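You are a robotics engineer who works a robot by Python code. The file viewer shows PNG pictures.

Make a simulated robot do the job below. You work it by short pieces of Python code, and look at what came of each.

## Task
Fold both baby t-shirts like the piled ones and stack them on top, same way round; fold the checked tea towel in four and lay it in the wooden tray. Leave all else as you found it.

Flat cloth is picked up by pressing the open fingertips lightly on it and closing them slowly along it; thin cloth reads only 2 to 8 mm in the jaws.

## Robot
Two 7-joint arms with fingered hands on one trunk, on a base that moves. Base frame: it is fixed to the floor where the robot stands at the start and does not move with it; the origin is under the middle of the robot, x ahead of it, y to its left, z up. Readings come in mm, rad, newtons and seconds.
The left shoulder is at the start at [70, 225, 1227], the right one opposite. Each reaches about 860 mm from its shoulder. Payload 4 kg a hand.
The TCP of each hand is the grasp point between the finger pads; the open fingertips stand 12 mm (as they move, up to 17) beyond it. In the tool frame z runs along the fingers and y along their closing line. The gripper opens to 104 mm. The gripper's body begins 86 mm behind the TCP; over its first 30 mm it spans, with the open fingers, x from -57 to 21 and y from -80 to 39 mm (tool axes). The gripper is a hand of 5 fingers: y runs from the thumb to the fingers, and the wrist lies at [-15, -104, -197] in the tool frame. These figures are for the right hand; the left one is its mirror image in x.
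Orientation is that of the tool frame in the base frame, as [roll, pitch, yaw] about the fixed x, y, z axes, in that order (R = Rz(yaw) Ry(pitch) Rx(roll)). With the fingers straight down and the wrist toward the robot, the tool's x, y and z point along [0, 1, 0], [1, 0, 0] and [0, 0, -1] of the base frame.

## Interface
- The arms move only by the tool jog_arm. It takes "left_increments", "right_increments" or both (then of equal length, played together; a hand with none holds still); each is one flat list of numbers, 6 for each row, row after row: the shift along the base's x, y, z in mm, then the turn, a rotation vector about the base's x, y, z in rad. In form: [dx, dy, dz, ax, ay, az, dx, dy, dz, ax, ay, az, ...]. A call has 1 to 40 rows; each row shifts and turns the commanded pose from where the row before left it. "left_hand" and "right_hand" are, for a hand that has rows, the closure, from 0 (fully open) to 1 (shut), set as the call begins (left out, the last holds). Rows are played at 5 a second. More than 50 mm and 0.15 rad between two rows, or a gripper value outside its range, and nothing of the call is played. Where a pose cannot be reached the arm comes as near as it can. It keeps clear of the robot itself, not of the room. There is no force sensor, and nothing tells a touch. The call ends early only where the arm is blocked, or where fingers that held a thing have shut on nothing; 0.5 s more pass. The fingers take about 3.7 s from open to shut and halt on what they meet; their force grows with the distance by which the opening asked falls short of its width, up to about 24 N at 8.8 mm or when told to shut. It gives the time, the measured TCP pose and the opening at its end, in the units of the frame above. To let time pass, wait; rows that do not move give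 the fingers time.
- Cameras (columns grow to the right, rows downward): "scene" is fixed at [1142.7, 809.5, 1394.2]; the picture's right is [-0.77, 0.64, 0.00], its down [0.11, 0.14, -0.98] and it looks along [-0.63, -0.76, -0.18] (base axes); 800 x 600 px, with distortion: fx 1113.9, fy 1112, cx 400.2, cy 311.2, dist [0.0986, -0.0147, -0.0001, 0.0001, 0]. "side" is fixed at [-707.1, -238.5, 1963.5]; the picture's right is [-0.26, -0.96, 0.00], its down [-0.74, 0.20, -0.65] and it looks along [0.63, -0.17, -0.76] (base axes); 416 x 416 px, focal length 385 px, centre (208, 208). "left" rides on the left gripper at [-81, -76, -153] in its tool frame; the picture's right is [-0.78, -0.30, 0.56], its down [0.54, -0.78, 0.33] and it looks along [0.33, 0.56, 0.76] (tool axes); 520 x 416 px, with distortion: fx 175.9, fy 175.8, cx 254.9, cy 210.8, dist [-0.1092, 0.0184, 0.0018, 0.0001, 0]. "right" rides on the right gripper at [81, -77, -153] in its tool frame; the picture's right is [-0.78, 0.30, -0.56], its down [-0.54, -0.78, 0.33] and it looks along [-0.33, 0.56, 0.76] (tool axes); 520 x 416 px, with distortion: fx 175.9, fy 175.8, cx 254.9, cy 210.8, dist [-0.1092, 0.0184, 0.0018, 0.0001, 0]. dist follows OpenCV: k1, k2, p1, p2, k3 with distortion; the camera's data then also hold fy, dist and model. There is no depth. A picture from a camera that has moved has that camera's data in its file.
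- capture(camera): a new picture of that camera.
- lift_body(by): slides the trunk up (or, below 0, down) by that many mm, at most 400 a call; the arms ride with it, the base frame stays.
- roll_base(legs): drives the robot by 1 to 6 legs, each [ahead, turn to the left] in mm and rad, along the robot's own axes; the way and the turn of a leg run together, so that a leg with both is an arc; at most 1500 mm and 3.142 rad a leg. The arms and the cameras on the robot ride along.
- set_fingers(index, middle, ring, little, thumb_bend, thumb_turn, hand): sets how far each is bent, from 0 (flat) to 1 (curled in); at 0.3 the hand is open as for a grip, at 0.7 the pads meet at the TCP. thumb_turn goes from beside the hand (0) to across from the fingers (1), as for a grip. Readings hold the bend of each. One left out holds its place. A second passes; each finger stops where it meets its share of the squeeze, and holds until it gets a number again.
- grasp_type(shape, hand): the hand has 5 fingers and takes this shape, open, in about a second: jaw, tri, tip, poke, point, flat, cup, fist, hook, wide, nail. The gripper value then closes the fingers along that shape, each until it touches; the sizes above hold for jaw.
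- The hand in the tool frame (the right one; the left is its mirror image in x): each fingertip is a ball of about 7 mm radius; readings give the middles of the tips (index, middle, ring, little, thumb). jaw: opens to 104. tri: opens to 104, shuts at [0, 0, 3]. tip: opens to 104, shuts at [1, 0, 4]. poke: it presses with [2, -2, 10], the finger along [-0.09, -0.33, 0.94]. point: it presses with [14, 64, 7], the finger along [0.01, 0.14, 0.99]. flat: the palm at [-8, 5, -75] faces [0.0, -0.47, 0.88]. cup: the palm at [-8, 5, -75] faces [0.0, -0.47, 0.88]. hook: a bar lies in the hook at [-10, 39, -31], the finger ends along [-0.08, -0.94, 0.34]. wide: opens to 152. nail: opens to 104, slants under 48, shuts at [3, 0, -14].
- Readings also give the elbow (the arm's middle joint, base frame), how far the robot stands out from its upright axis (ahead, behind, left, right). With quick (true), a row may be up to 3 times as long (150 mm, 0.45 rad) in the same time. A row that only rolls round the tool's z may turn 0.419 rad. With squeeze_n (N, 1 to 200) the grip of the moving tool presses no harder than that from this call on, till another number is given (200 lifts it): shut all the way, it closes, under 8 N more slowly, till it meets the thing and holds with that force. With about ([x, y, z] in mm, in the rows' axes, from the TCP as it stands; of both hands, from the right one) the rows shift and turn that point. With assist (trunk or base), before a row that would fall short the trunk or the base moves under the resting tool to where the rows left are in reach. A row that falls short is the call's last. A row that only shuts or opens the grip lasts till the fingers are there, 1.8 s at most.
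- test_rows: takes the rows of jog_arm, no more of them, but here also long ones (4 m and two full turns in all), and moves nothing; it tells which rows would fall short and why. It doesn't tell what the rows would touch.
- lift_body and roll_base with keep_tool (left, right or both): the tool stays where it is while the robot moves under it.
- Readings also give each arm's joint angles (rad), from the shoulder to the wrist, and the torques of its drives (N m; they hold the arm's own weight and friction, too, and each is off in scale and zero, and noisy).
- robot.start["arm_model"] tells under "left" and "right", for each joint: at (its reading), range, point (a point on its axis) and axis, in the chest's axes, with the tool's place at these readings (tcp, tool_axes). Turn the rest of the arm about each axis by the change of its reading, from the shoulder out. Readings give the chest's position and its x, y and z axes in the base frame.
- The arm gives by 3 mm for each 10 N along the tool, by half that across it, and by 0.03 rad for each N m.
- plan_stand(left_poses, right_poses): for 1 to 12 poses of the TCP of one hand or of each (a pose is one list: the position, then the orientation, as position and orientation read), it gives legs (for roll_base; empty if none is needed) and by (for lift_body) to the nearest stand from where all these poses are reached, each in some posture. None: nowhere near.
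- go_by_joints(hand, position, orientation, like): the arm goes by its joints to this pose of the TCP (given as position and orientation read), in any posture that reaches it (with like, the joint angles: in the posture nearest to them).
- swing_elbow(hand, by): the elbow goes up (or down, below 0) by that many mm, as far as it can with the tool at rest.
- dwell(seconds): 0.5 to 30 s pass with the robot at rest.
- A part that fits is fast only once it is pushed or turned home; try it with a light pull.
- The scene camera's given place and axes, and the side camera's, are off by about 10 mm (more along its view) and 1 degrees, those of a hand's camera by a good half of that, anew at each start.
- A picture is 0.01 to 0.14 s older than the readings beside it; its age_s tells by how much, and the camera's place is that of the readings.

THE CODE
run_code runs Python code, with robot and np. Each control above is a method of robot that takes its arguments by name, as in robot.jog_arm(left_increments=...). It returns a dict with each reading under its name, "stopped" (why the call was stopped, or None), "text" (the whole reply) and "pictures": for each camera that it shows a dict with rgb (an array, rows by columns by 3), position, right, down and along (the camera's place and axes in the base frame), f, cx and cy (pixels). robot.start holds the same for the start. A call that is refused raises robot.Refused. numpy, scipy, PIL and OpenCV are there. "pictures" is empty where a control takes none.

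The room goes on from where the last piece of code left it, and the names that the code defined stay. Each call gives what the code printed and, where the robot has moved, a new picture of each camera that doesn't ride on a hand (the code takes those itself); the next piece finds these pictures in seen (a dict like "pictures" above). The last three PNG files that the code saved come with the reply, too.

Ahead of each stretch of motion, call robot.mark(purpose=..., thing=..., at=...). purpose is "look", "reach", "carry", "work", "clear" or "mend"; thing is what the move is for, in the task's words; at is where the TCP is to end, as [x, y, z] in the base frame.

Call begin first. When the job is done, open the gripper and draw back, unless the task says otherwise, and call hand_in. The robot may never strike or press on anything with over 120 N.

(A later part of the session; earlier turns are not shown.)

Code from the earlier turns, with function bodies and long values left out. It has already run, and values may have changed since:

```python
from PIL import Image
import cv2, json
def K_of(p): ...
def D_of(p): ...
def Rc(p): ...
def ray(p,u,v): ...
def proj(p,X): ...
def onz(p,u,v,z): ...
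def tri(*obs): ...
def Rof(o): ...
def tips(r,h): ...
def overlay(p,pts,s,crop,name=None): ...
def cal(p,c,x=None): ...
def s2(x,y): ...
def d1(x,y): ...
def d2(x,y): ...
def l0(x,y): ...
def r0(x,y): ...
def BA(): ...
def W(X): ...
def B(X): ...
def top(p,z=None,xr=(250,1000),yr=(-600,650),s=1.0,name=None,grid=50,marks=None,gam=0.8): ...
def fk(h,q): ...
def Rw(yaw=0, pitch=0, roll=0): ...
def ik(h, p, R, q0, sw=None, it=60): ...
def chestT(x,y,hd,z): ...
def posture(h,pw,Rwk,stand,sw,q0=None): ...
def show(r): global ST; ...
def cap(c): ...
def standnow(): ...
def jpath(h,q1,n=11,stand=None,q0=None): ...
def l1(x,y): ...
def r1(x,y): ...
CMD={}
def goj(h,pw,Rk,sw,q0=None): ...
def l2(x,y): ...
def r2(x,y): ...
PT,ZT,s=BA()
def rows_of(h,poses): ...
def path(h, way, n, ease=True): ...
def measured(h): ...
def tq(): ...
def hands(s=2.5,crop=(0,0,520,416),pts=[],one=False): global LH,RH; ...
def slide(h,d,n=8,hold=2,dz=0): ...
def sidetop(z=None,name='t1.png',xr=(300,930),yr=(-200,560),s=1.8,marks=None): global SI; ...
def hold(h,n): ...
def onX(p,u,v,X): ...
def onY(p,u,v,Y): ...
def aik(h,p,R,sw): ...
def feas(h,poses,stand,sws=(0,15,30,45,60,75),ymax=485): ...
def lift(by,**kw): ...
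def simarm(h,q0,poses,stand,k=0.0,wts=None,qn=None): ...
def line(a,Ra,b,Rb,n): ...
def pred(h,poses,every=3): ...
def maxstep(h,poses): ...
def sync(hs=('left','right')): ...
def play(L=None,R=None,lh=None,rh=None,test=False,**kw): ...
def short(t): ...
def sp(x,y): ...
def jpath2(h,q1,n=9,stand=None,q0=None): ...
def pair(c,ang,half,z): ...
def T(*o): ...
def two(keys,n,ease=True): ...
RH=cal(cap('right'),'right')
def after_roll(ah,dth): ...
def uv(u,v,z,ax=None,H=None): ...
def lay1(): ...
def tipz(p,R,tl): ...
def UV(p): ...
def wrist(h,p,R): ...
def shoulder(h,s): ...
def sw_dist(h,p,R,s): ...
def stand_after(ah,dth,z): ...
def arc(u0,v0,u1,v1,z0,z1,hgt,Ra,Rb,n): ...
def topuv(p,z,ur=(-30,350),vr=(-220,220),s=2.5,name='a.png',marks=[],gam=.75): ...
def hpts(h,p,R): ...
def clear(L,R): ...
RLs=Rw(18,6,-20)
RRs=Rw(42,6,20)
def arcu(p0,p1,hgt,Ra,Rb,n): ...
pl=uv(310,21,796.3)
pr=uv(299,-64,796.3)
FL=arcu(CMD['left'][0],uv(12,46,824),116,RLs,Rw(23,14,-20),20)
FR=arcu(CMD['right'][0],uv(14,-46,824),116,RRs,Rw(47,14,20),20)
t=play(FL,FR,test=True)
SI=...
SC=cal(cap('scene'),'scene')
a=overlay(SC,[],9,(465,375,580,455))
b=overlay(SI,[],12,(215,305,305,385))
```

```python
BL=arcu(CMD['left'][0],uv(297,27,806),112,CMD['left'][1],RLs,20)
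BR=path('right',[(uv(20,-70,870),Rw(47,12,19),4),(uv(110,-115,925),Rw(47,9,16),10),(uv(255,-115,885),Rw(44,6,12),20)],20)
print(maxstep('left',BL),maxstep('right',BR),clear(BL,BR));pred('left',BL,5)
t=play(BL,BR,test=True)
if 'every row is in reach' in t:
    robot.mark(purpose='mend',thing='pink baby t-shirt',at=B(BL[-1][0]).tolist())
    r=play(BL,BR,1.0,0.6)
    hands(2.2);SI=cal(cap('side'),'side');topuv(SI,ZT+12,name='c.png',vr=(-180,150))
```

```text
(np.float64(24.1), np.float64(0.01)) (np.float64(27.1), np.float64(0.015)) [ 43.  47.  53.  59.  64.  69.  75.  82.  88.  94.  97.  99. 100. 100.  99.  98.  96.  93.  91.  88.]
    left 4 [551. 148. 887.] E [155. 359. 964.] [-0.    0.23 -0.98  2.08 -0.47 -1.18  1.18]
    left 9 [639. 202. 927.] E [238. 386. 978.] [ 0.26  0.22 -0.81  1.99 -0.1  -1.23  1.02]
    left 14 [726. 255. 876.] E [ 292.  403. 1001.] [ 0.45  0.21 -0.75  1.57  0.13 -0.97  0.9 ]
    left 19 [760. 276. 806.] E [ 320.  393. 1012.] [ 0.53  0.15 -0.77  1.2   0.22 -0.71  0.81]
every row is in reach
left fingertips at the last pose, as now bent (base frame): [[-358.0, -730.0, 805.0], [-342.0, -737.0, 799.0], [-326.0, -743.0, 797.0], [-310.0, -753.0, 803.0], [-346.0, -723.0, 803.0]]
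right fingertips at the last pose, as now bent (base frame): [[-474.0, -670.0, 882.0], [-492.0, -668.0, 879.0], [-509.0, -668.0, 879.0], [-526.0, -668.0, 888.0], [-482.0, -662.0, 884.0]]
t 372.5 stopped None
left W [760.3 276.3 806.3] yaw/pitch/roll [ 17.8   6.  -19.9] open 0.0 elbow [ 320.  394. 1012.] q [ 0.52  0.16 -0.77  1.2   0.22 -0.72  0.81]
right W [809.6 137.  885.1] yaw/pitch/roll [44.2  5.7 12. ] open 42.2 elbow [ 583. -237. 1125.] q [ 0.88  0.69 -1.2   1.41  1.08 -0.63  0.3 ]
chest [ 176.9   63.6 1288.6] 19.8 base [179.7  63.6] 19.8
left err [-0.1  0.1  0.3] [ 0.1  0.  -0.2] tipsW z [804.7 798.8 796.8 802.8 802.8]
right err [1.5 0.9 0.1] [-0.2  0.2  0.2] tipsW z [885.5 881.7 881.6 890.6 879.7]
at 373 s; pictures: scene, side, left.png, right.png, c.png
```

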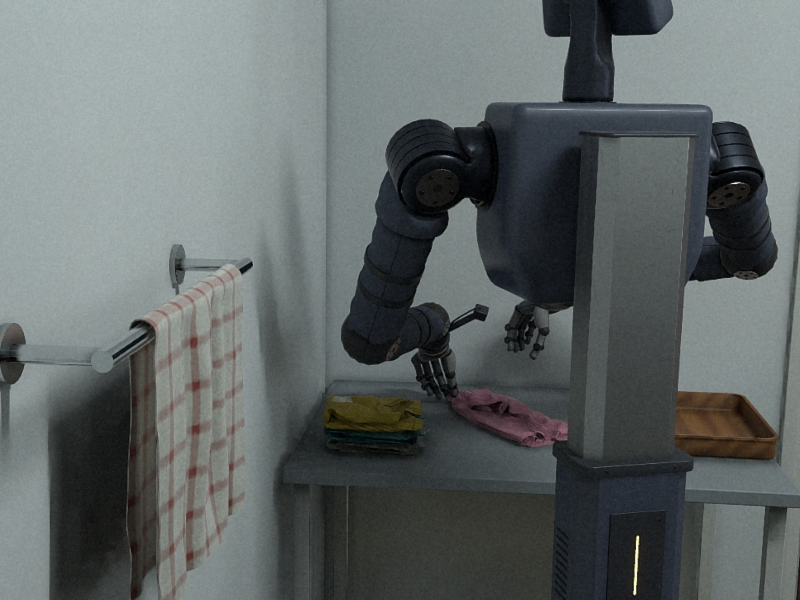

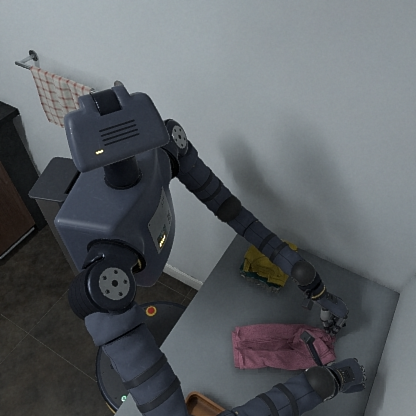

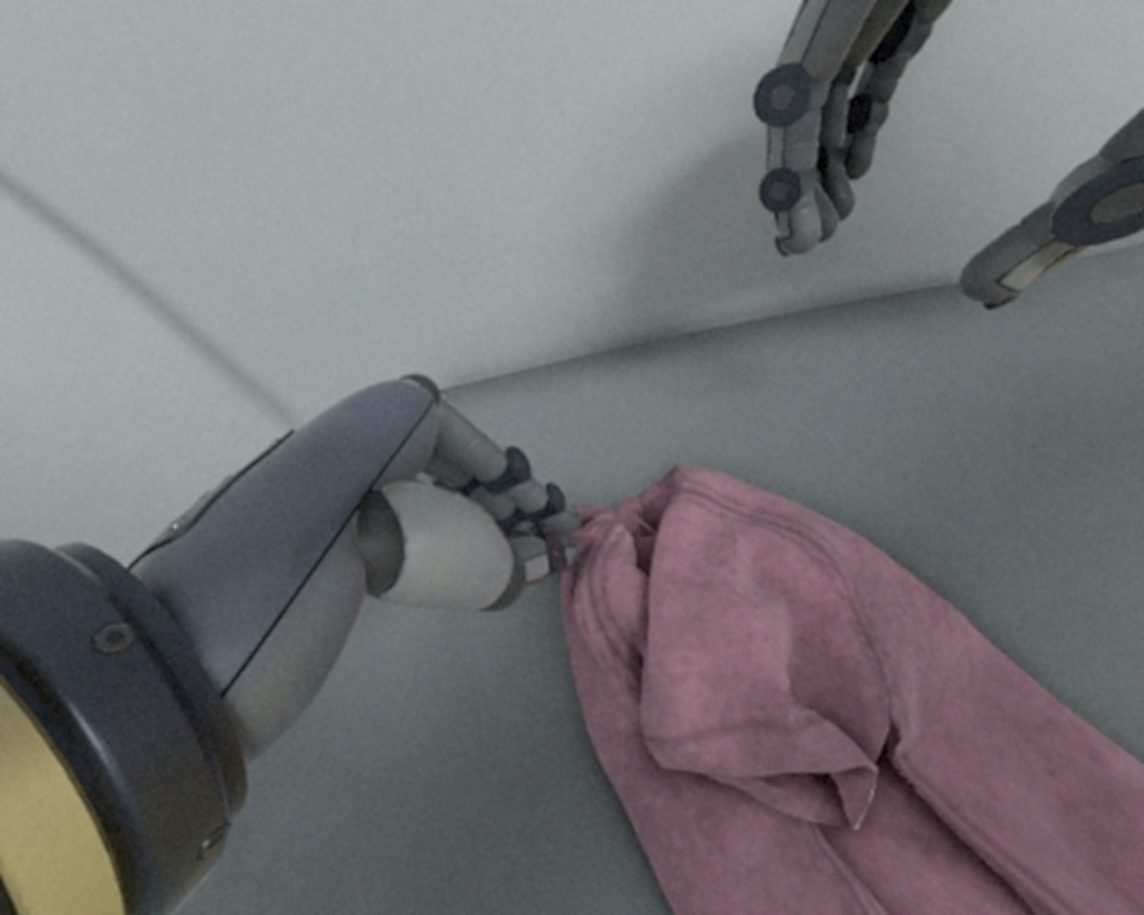

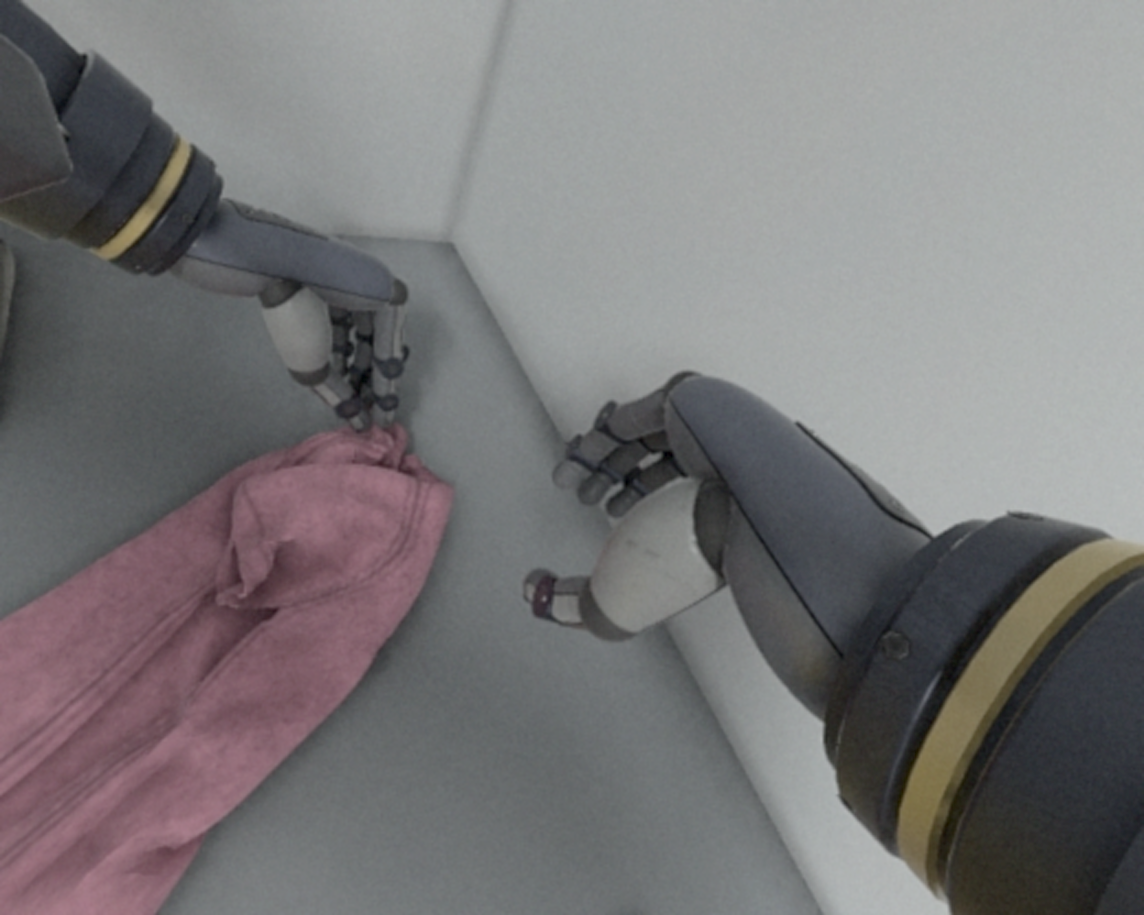

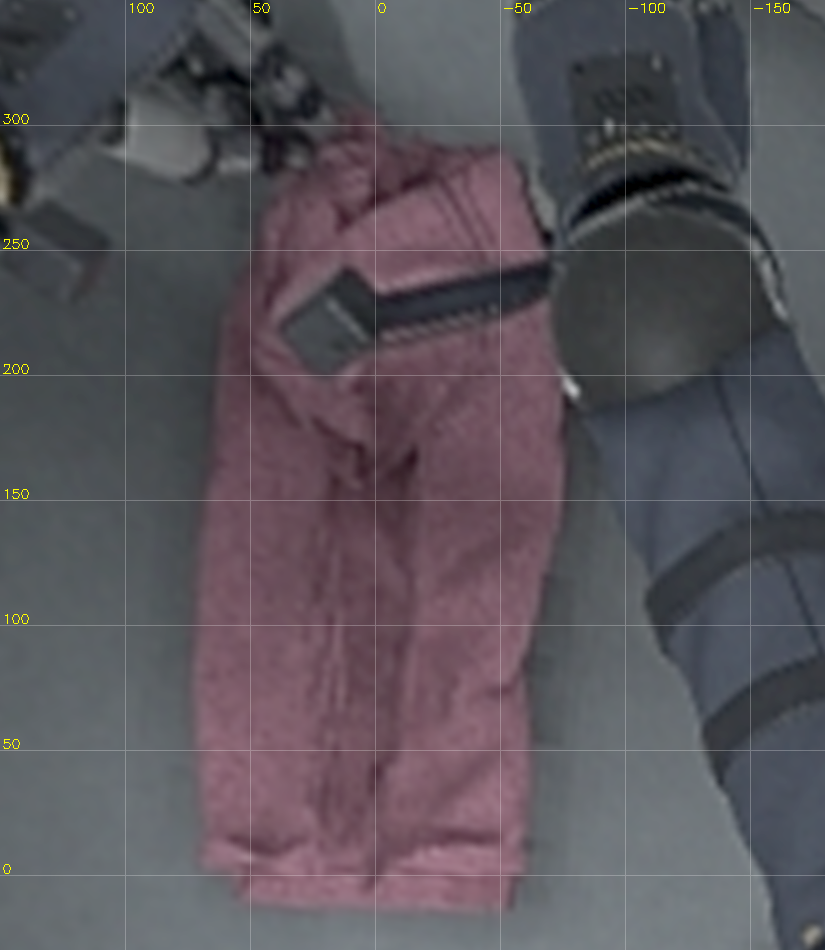

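```python
overlay(LH,[],9,(235,195,365,320),'a.png');overlay(RH,[],10,(100,175,220,295),'b.png')
a=topuv(RH,ZT+14,name=None,vr=(-110,90),ur=(130,350),s=3.5);b=topuv(LH,ZT+14,name=None,vr=(-110,90),ur=(130,350),s=3.5);Image.fromarray(np.hstack([b,a])).save('c.png')
```

```text
at 373 s; pictures: a.png, b.png, c.png
```

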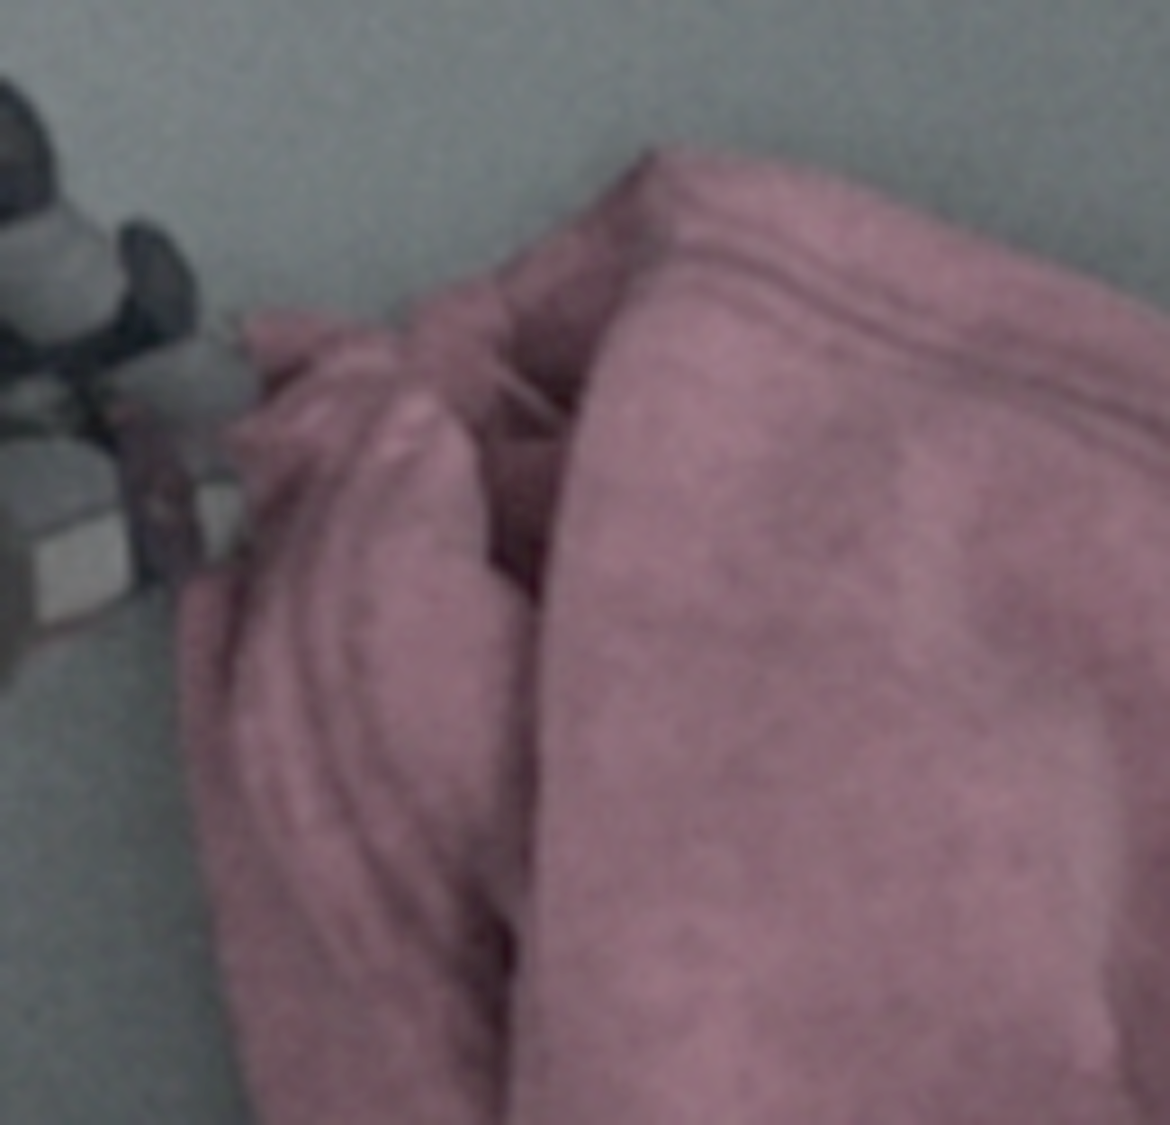

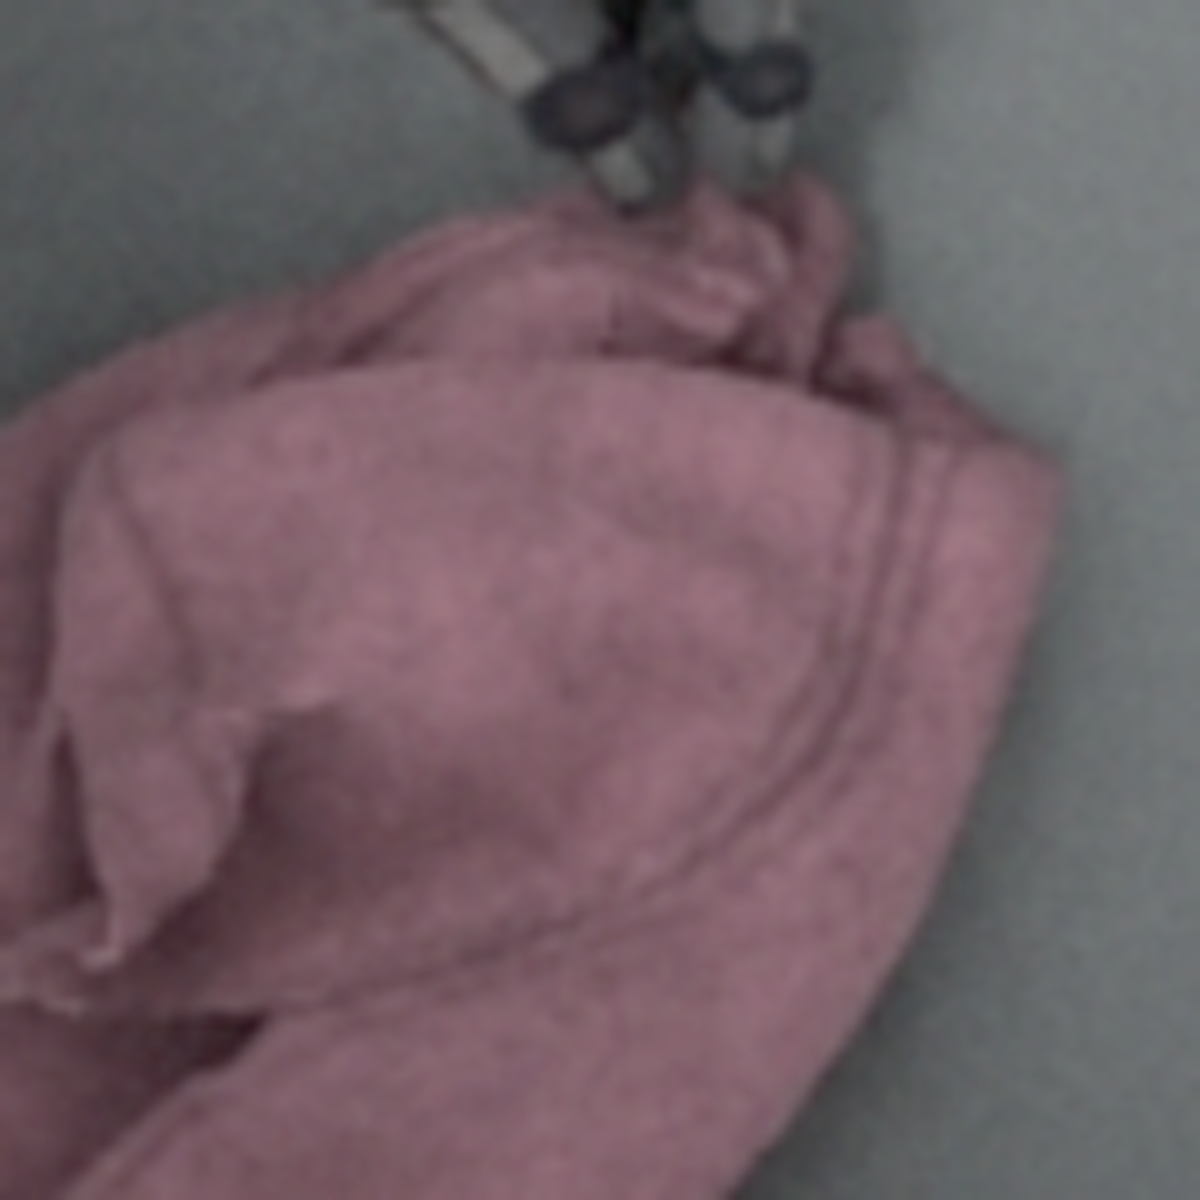

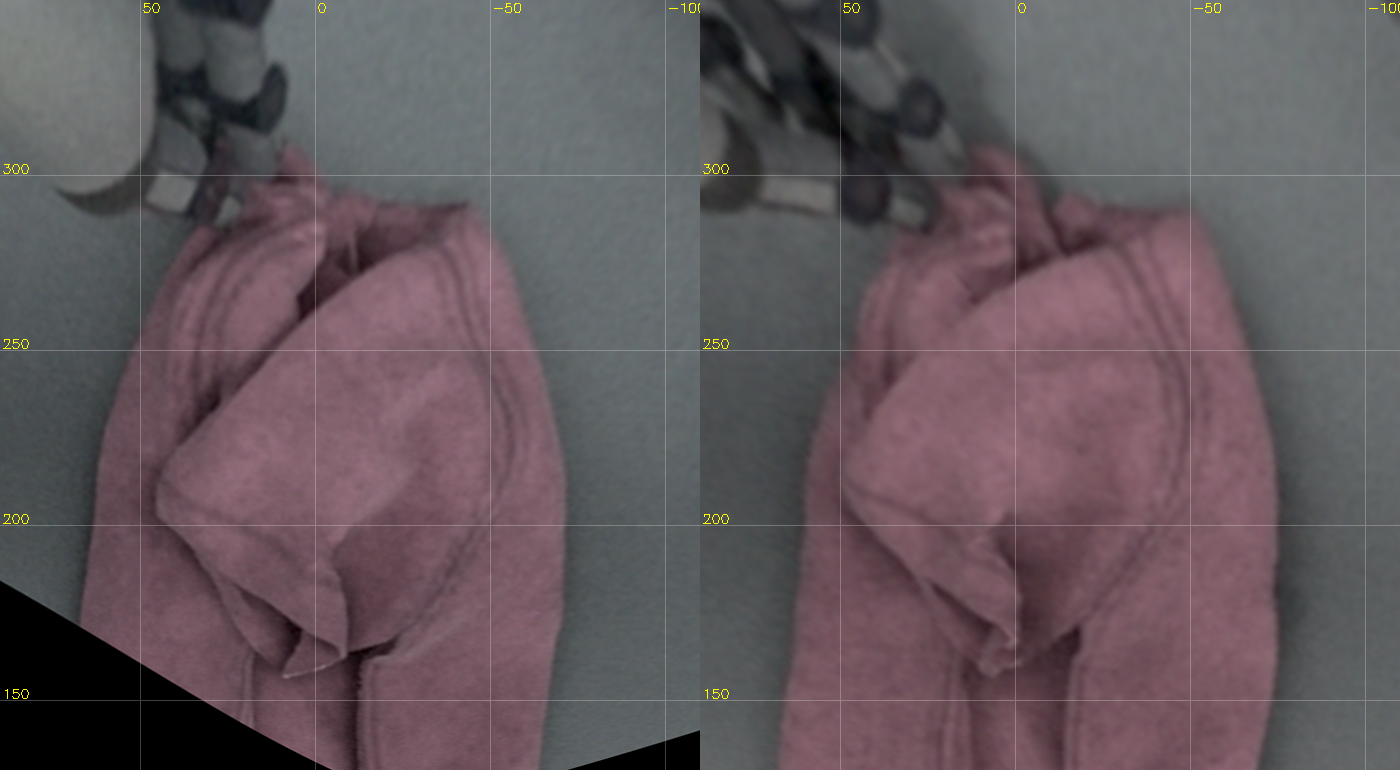

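```python
for lr in [(18,6,-20),(15,6,-28),(12,6,-30)]:
  for rr in [(42,6,20),(46,5,12),(50,4,10),(55,4,10),(46,4,8)]:
    print(lr,rr,clear([(uv(297,30,810),Rw(*lr))]*2,[(uv(284,-37,795),Rw(*rr)),(uv(266,-42,795),Rw(*rr))]),sw_dist('right',uv(284,-37,795),Rw(*rr),standnow()))
```

```text
(18, 6, -20) (42, 6, 20) [ 9. 19.] 576
(18, 6, -20) (46, 5, 12) [-7.  5.] 570
(18, 6, -20) (50, 4, 10) [-6.  6.] 574
(18, 6, -20) (55, 4, 10) [ 4. 15.] 581
(18, 6, -20) (46, 4, 8) [-17.  -4.] 566
(15, 6, -28) (42, 6, 20) [40. 49.] 576
(15, 6, -28) (46, 5, 12) [24. 35.] 570
(15, 6, -28) (50, 4, 10) [25. 36.] 574
(15, 6, -28) (55, 4, 10) [31. 37.] 581
(15, 6, -28) (46, 4, 8) [13. 25.] 566
(12, 6, -30) (42, 6, 20) [40. 49.] 576
(12, 6, -30) (46, 5, 12) [36. 43.] 570
(12, 6, -30) (50, 4, 10) [33. 39.] 574
(12, 6, -30) (55, 4, 10) [30. 37.] 581
(12, 6, -30) (46, 4, 8) [24. 36.] 566
at 373 s; pictures: none, as the robot has not moved
```

```python
RRs2=Rw(48,1,9);RLs2=Rw(15,6,-28)
pr=uv(284,-38,794.0)
AL=path('left',[(uv(297,31,812),RLs2)],8)
AR=path('right',[(uv(278,-62,852),Rw(47,3,10)),(pr+[0,0,25],RRs2),(pr,RRs2)],11)
print(clear(AL+[AL[-1]]*3,AR))
t=play(AL,AR,test=True)
if 'every row is in reach' in t:
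    robot.mark(purpose='mend',thing='pink baby t-shirt',at=B(pr).tolist())
    r=play(AL,AR,1.0,0.6)
    hands(3.5,(130,130,430,370))
```

```text
[82. 74. 65. 55. 45. 34. 23. 15. 13. 14. 16.]
every row is in reach
left fingertips at the last pose, as now bent (base frame): [[-354.0, -730.0, 812.0], [-339.0, -737.0, 804.0], [-324.0, -745.0, 799.0], [-309.0, -756.0, 803.0], [-342.0, -724.0, 809.0]]
right fingertips at the last pose, as now bent (base frame): [[-403.0, -734.0, 792.0], [-420.0, -735.0, 789.0], [-437.0, -736.0, 790.0], [-453.0, -739.0, 800.0], [-412.0, -678.0, 792.0]]
t 375.2 stopped None
left W [758.2 279.6 812.7] yaw/pitch/roll [ 15.    5.9 -28. ] open 0.0 elbow [ 315.  418. 1018.] q [ 0.55  0.23 -0.8   1.19  0.53 -0.59  0.66]
right W [788.5 216.1 795.1] yaw/pitch/roll [48.   1.2  8.9] open 42.2 elbow [ 581. -135. 1088.] q [ 0.86  0.36 -1.26  1.04  1.   -0.59  0.21]
chest [ 176.2   63.3 1288.6] 19.8 base [179.7  63.6] 19.8
left err [0.1 0.  0.7] [-0.   0.1 -0. ] tipsW z [812.2 804.1 799.6 802.9 809.4]
right err [1.2 0.4 1.1] [ 0.1 -0.2 -0. ] tipsW z [793.  790.  791.  800.7 791.9]
at 375 s; pictures: scene, side, left.png, right.png
```

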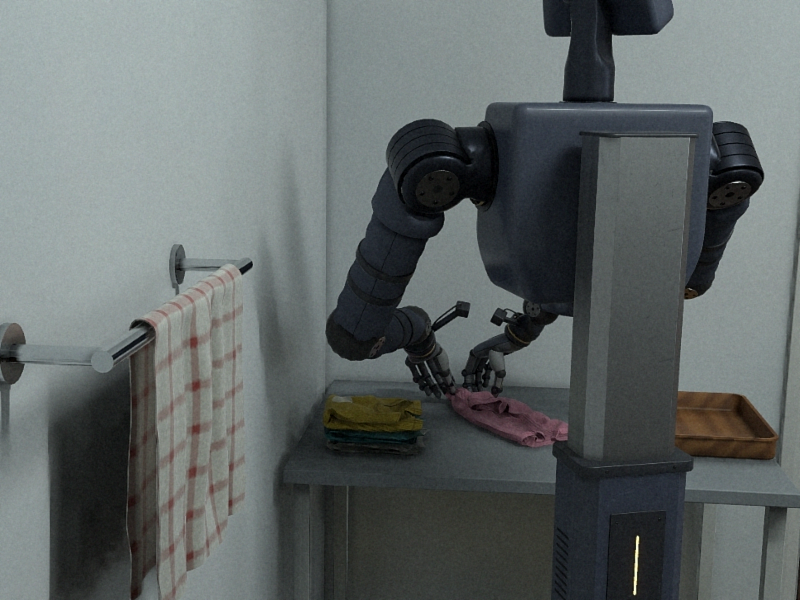

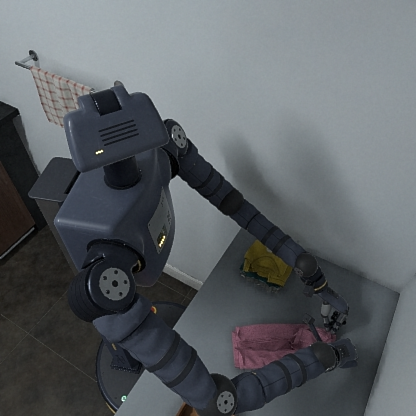

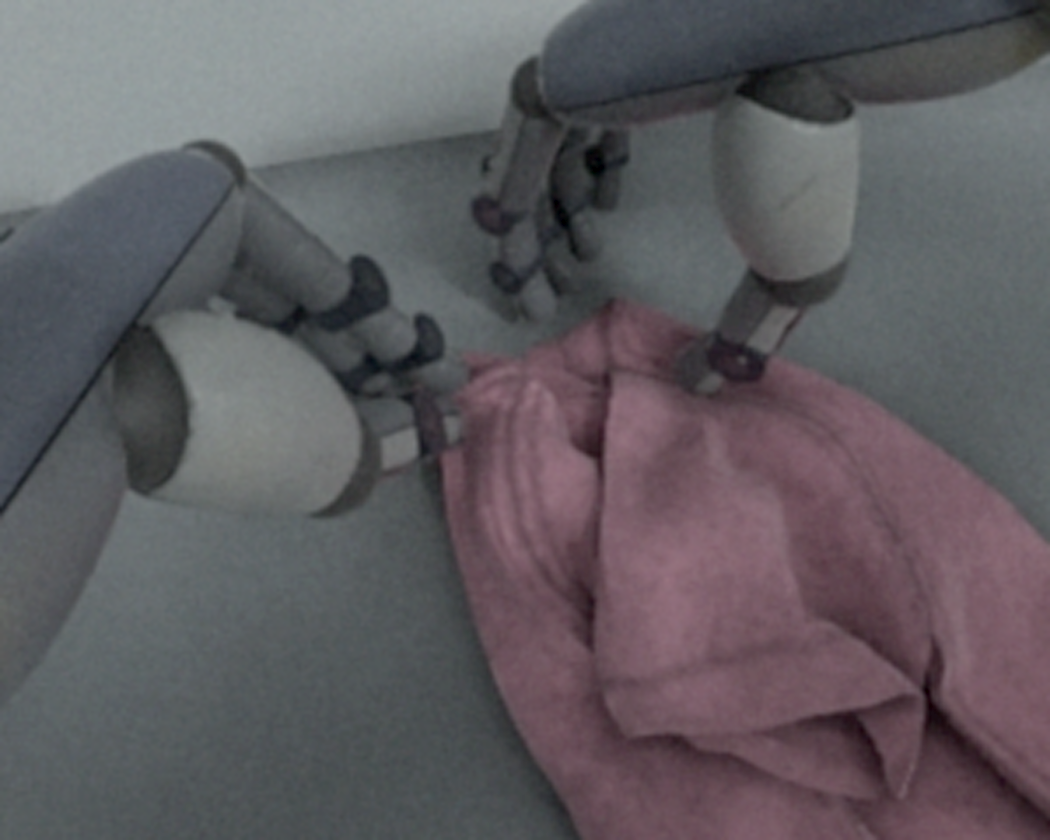

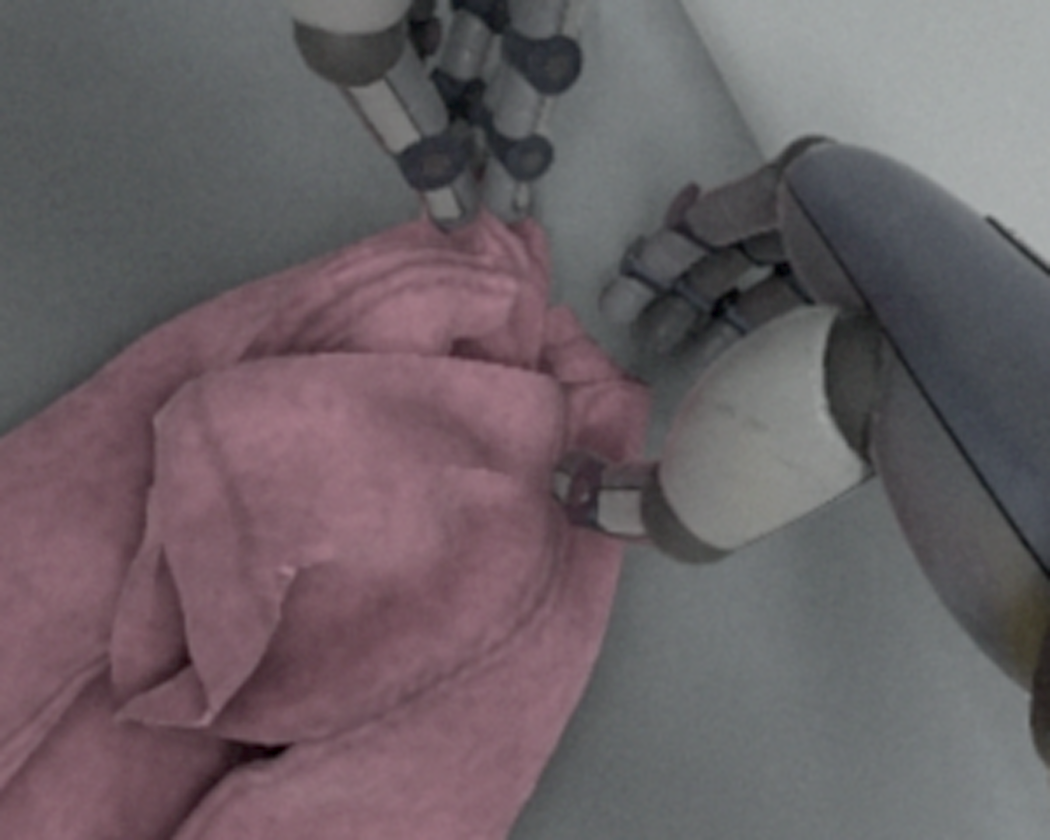

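```python
r=play(None,slide('right',-16,8,3),None,1.0)
print(UV(CMD['right'][0]))
AL=path('left',[(uv(290,31,835),Rw(17,7,-24)),(uv(268,34,866),Rw(19,8,-20))],6)
AR=path('right',[(uv(264,-52,822),Rw(46,4,14)),(uv(246,-62,858),Rw(45,7,19))],6)
print(clear(AL,AR))
t=play(AL,AR,test=True)
if 'every row is in reach' in t:
    robot.mark(purpose='work',thing='pink baby t-shirt',at=B(uv(14,-46,824)).tolist())
    r=play(AL,AR,1.0,1.0)
    hands(3.5,(130,130,430,370))
```

```text
t 377.8 stopped None
left W [758.2 279.5 812.6] yaw/pitch/roll [ 15.    5.9 -28. ] open 0.0 elbow [ 315.  418. 1018.] q [ 0.55  0.23 -0.8   1.19  0.53 -0.59  0.66]
right W [777.9 203.5 794.9] yaw/pitch/roll [47.9  1.2  8.9] open 0.0 elbow [ 577. -153. 1085.] q [ 0.83  0.41 -1.26  1.13  0.95 -0.6   0.27]
chest [ 176.4   63.3 1288.5] 19.8 base [179.7  63.6] 19.8
left err [ 0.2 -0.   0.6] [-0.   0.1 -0. ] tipsW z [812.1 804.  799.5 802.8 809.3]
right err [ 1.3 -0.3  0.9] [ 0.1 -0.2 -0.1] tipsW z [791.1 788.6 789.3 799.4 791.9]
[268.4 -41.5]
[25. 26. 29. 34. 37. 40.]
every row is in reach
left fingertips at the last pose, as now bent (base frame): [[-346.0, -703.0, 865.0], [-330.0, -710.0, 859.0], [-314.0, -716.0, 857.0], [-298.0, -725.0, 863.0], [-334.0, -696.0, 863.0]]
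right fingertips at the last pose, as now bent (base frame): [[-421.0, -672.0, 856.0], [-439.0, -667.0, 850.0], [-454.0, -666.0, 848.0], [-473.0, -667.0, 856.0], [-426.0, -660.0, 855.0]]
t 379.5 stopped None
left W [733.  265.1 866.2] yaw/pitch/roll [ 19.1   7.9 -20.2] open 0.0 elbow [ 294.  408. 1004.] q [ 0.46  0.22 -0.76  1.52  0.15 -0.92  0.9 ]
right W [771.6 174.  858.2] yaw/pitch/roll [45.   7.1 19.1] open 0.0 elbow [ 573. -223. 1101.] q [ 0.8   0.63 -1.19  1.39  1.14 -0.54  0.26]
chest [ 176.7   63.4 1288.3] 19.8 base [179.7  63.6] 19.8
left err [ 0.3 -0.2  0.2] [-0.2  0.   0.1] tipsW z [864.8 858.7 856.5 862.5 862.5]
right err [ 1.4 -0.2  0.2] [0.1 0.  0. ] tipsW z [856.4 850.  848.  854.9 855.3]
at 380 s; pictures: scene, side, left.png, right.png
```

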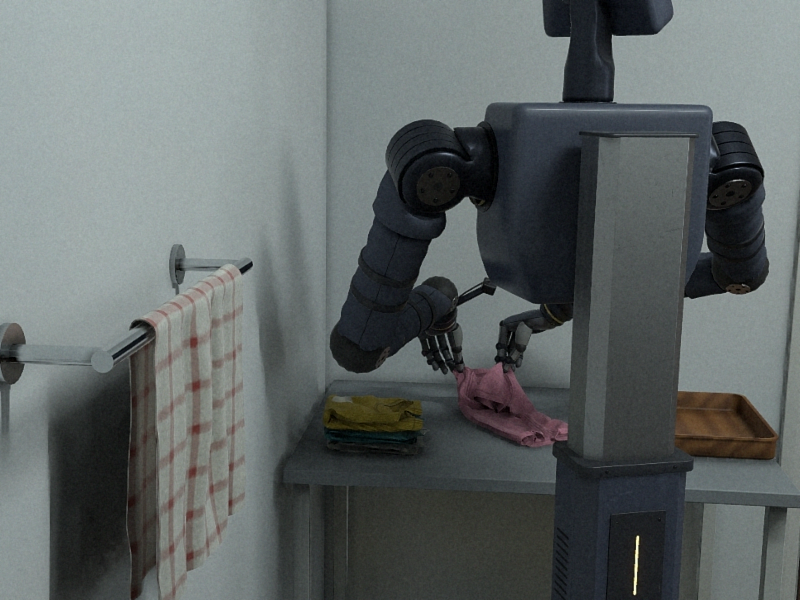

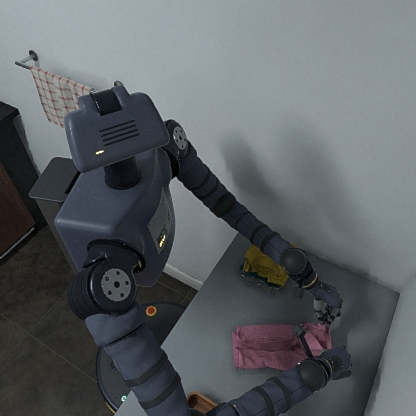

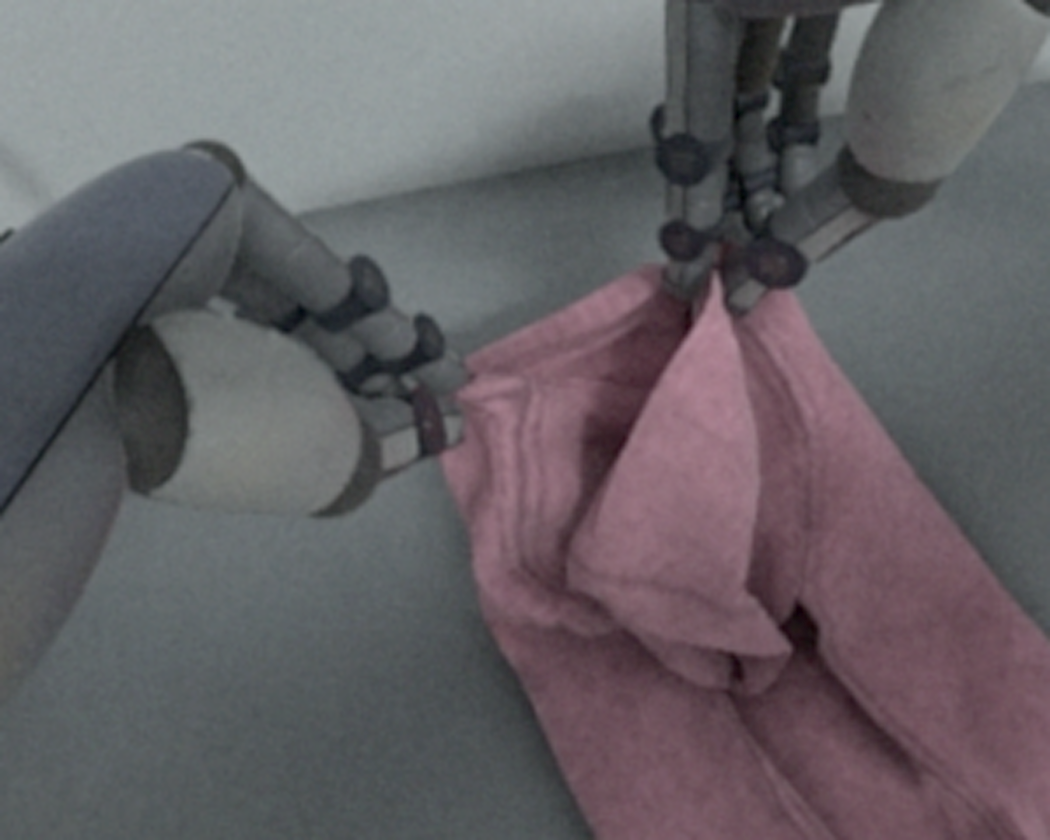

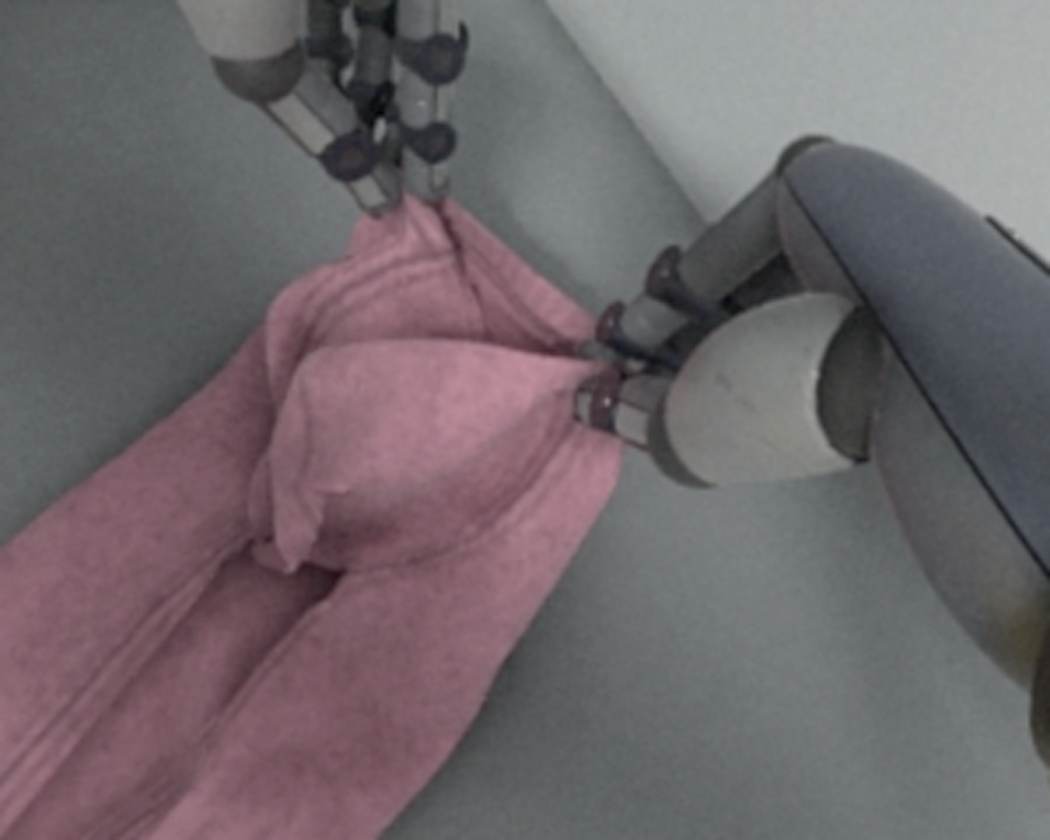

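```python
AL=path('left',[(uv(215,40,908),Rw(20,9,-20)),(uv(150,46,922),Rw(21,11,-20)),(uv(85,50,903),Rw(22,12,-20))],11)
AR=path('right',[(uv(202,-56,896),Rw(45,9,19)),(uv(146,-50,908),Rw(46,11,19)),(uv(90,-46,892),Rw(46,12,19))],11)
print(clear(AL,AR));pred('left',AL,4)
t=play(AL,AR,test=True)
if 'every row is in reach' in t:
    r=play(AL,AR,1.0,1.0)
    hands(3.5,(130,130,430,370));SI=cal(cap('side'),'side');topuv(SI,ZT+15,name='c.png',ur=(-80,250),vr=(-150,150),s=3)
```

```text
[40. 40. 39. 39. 40. 40. 41. 41. 40. 40. 40.]
    left 3 [686. 240. 908.] E [266. 406. 992.] [ 0.37  0.25 -0.76  1.8   0.05 -1.11  0.97]
    left 7 [611. 196. 920.] E [211. 387. 973.] [ 0.18  0.25 -0.85  2.06 -0.19 -1.22  1.06]
    left 10 [574. 173. 903.] E [176. 373. 966.] [ 0.07  0.25 -0.91  2.1  -0.35 -1.2   1.13]
every row is in reach
left fingertips at the last pose, as now bent (base frame): [[-298.0, -526.0, 902.0], [-282.0, -532.0, 896.0], [-265.0, -538.0, 894.0], [-249.0, -546.0, 901.0], [-287.0, -518.0, 899.0]]
right fingertips at the last pose, as now bent (base frame): [[-377.0, -521.0, 891.0], [-395.0, -517.0, 885.0], [-411.0, -517.0, 882.0], [-429.0, -517.0, 890.0], [-382.0, -509.0, 889.0]]
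t 382.4 stopped None
left W [574.2 172.2 903.5] yaw/pitch/roll [ 21.8  11.7 -20.1] open 0.0 elbow [176. 373. 966.] q [ 0.07  0.25 -0.91  2.1  -0.34 -1.21  1.12]
right W [634.7  97.7 892.5] yaw/pitch/roll [45.9 11.9 19.2] open 0.0 elbow [ 493. -344. 1113.] q [ 0.42  0.98 -1.02  2.03  0.63 -0.51  0.7 ]
chest [ 177.    63.6 1287.9] 19.8 base [179.7  63.6] 19.8
left err [ 0.1 -0.3  0.5] [-0.2  0.3 -0.2] tipsW z [902.4 896.3 894.  900.  899.3]
right err [1.1 0.7 0.5] [ 0.1  0.2 -0. ] tipsW z [891.2 884.5 882.3 889.3 889.2]
at 383 s; pictures: scene, side, left.png, right.png, c.png
```

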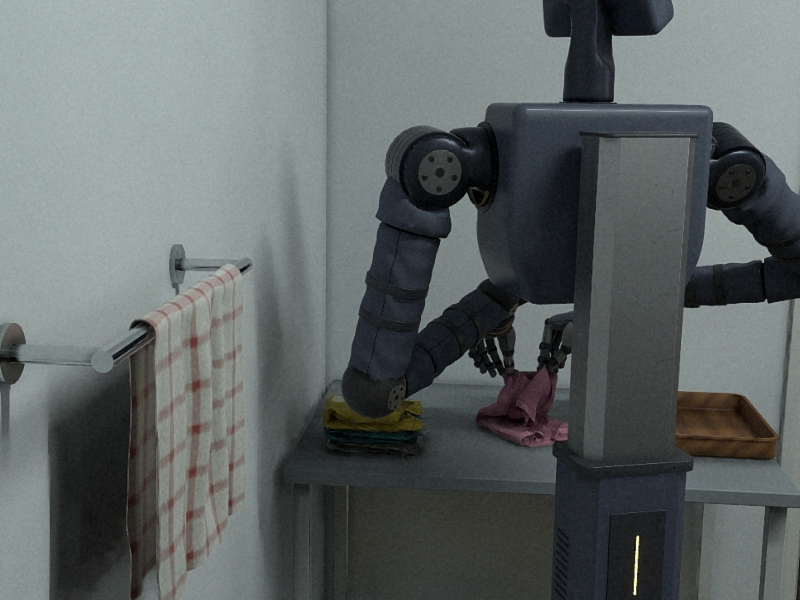

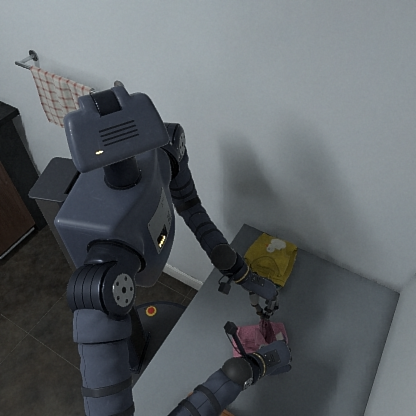

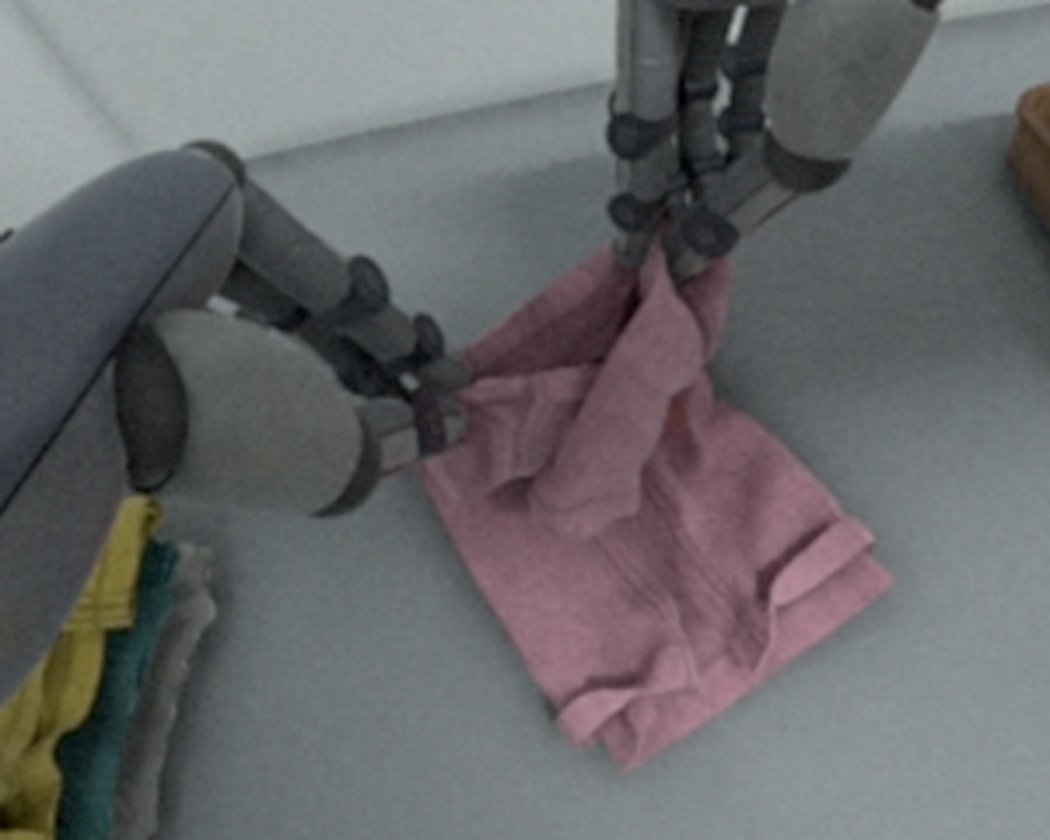

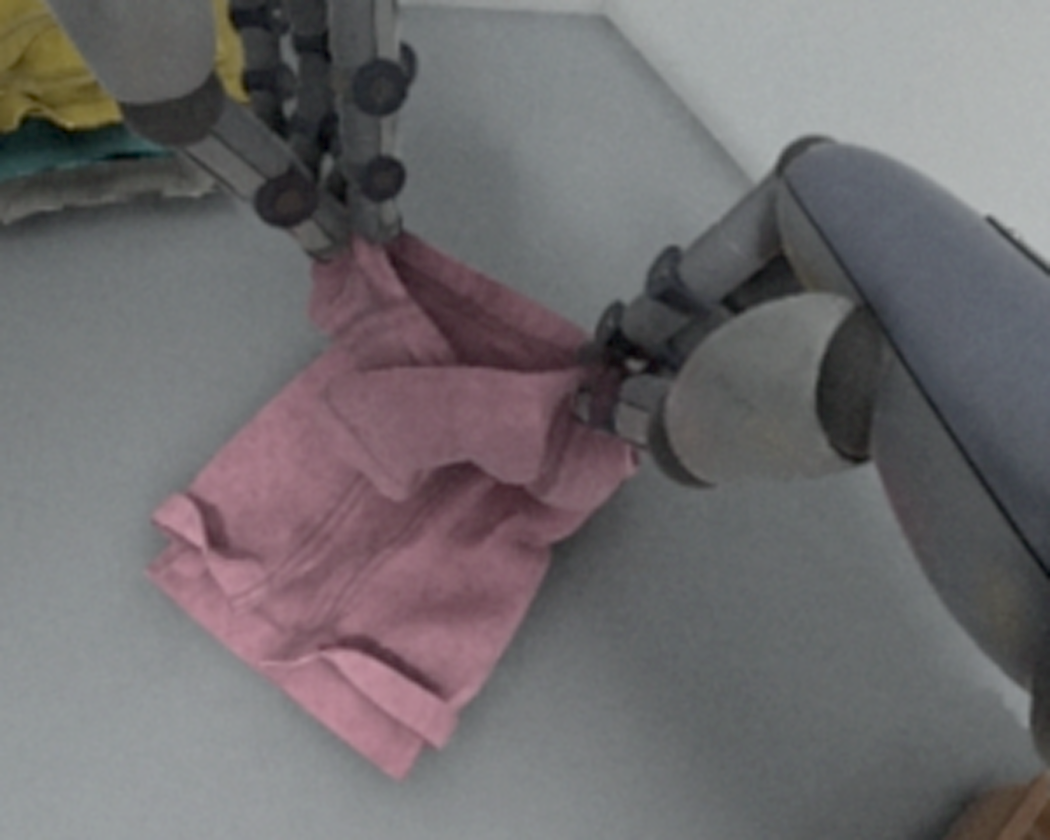

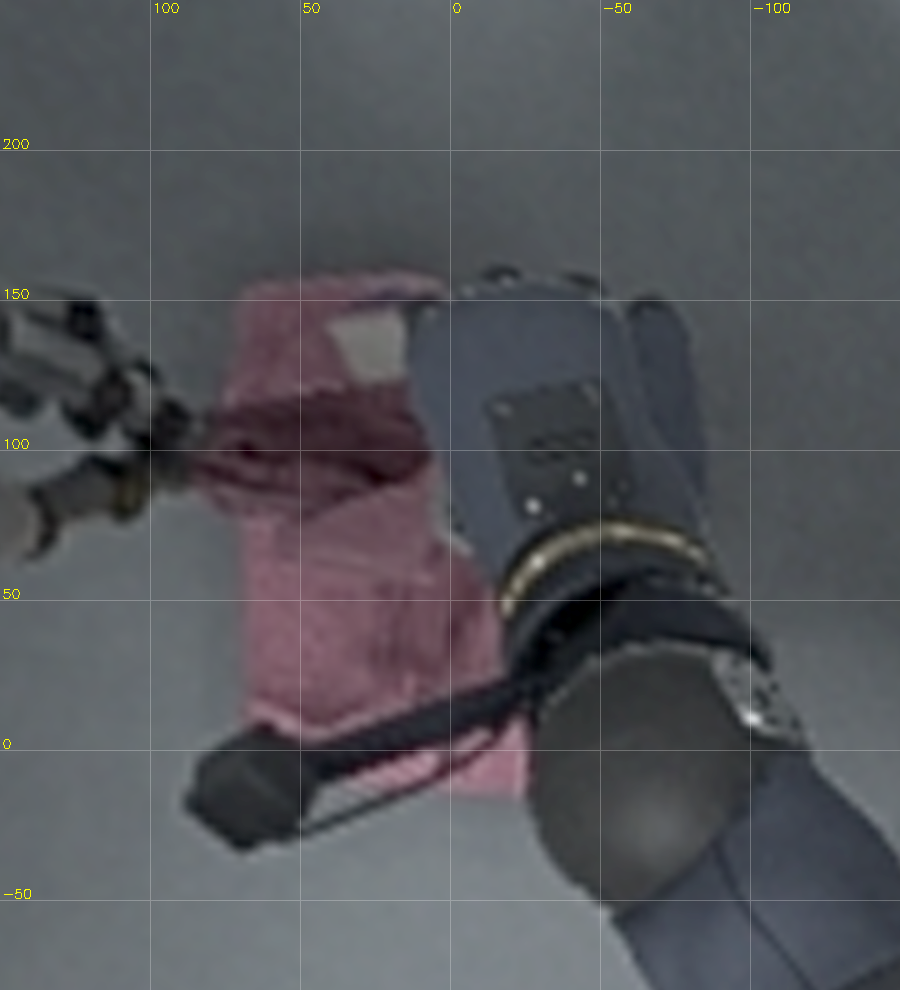

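```python
AL=path('left',[(uv(42,52,872),Rw(23,14,-20)),(uv(10,52,826),Rw(23,16,-20))],8)
AR=path('right',[(uv(52,-44,864),Rw(47,14,19)),(uv(22,-44,824),Rw(47,16,19))],8)
print(clear(AL,AR));pred('left',AL,4)
t=play(AL,AR,test=True)
if 'every row is in reach' in t:
    r=play(AL,AR,1.0,1.0)
    hands(3.5,(130,110,430,350));SI=cal(cap('side'),'side');topuv(SI,ZT+20,name='c.png',ur=(-80,250),vr=(-150,150),s=3)
```

```text
[40. 41. 41. 42. 43. 43. 44. 44.]
    left 3 [537. 149. 871.] E [133. 358. 965.] [-0.07  0.25 -0.99  2.07 -0.57 -1.11  1.24]
    left 7 [512. 131. 826.] E [105. 348. 967.] [-0.16  0.26 -1.03  1.95 -0.78 -0.98  1.39]
every row is in reach
left fingertips at the last pose, as now bent (base frame): [[-283.0, -453.0, 825.0], [-266.0, -459.0, 820.0], [-250.0, -465.0, 817.0], [-233.0, -472.0, 824.0], [-271.0, -445.0, 821.0]]
right fingertips at the last pose, as now bent (base frame): [[-363.0, -454.0, 823.0], [-381.0, -451.0, 817.0], [-397.0, -451.0, 815.0], [-415.0, -452.0, 822.0], [-368.0, -443.0, 821.0]]
t 384.9 stopped None
left W [511.4 130.6 825.9] yaw/pitch/roll [ 23.   15.9 -20. ] open 0.0 elbow [104. 347. 967.] q [-0.16  0.26 -1.03  1.95 -0.77 -0.98  1.39]
right W [578.6  59.6 824.2] yaw/pitch/roll [46.9 16.1 19. ] open 0.0 elbow [ 427. -368. 1094.] q [ 0.04  0.99 -0.89  1.98  0.3  -0.25  0.76]
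chest [ 176.9   63.5 1288.2] 19.8 base [179.7  63.6] 19.8
left err [-0.3 -0.2 -0.1] [-0.   0.1  0. ] tipsW z [825.2 818.9 816.6 822.7 821.2]
right err [1.6 0.1 0.2] [ 0.1 -0.1 -0.1] tipsW z [823.4 816.5 814.3 821.3 820.5]
at 386 s; pictures: scene, side, left.png, right.png, c.png
```

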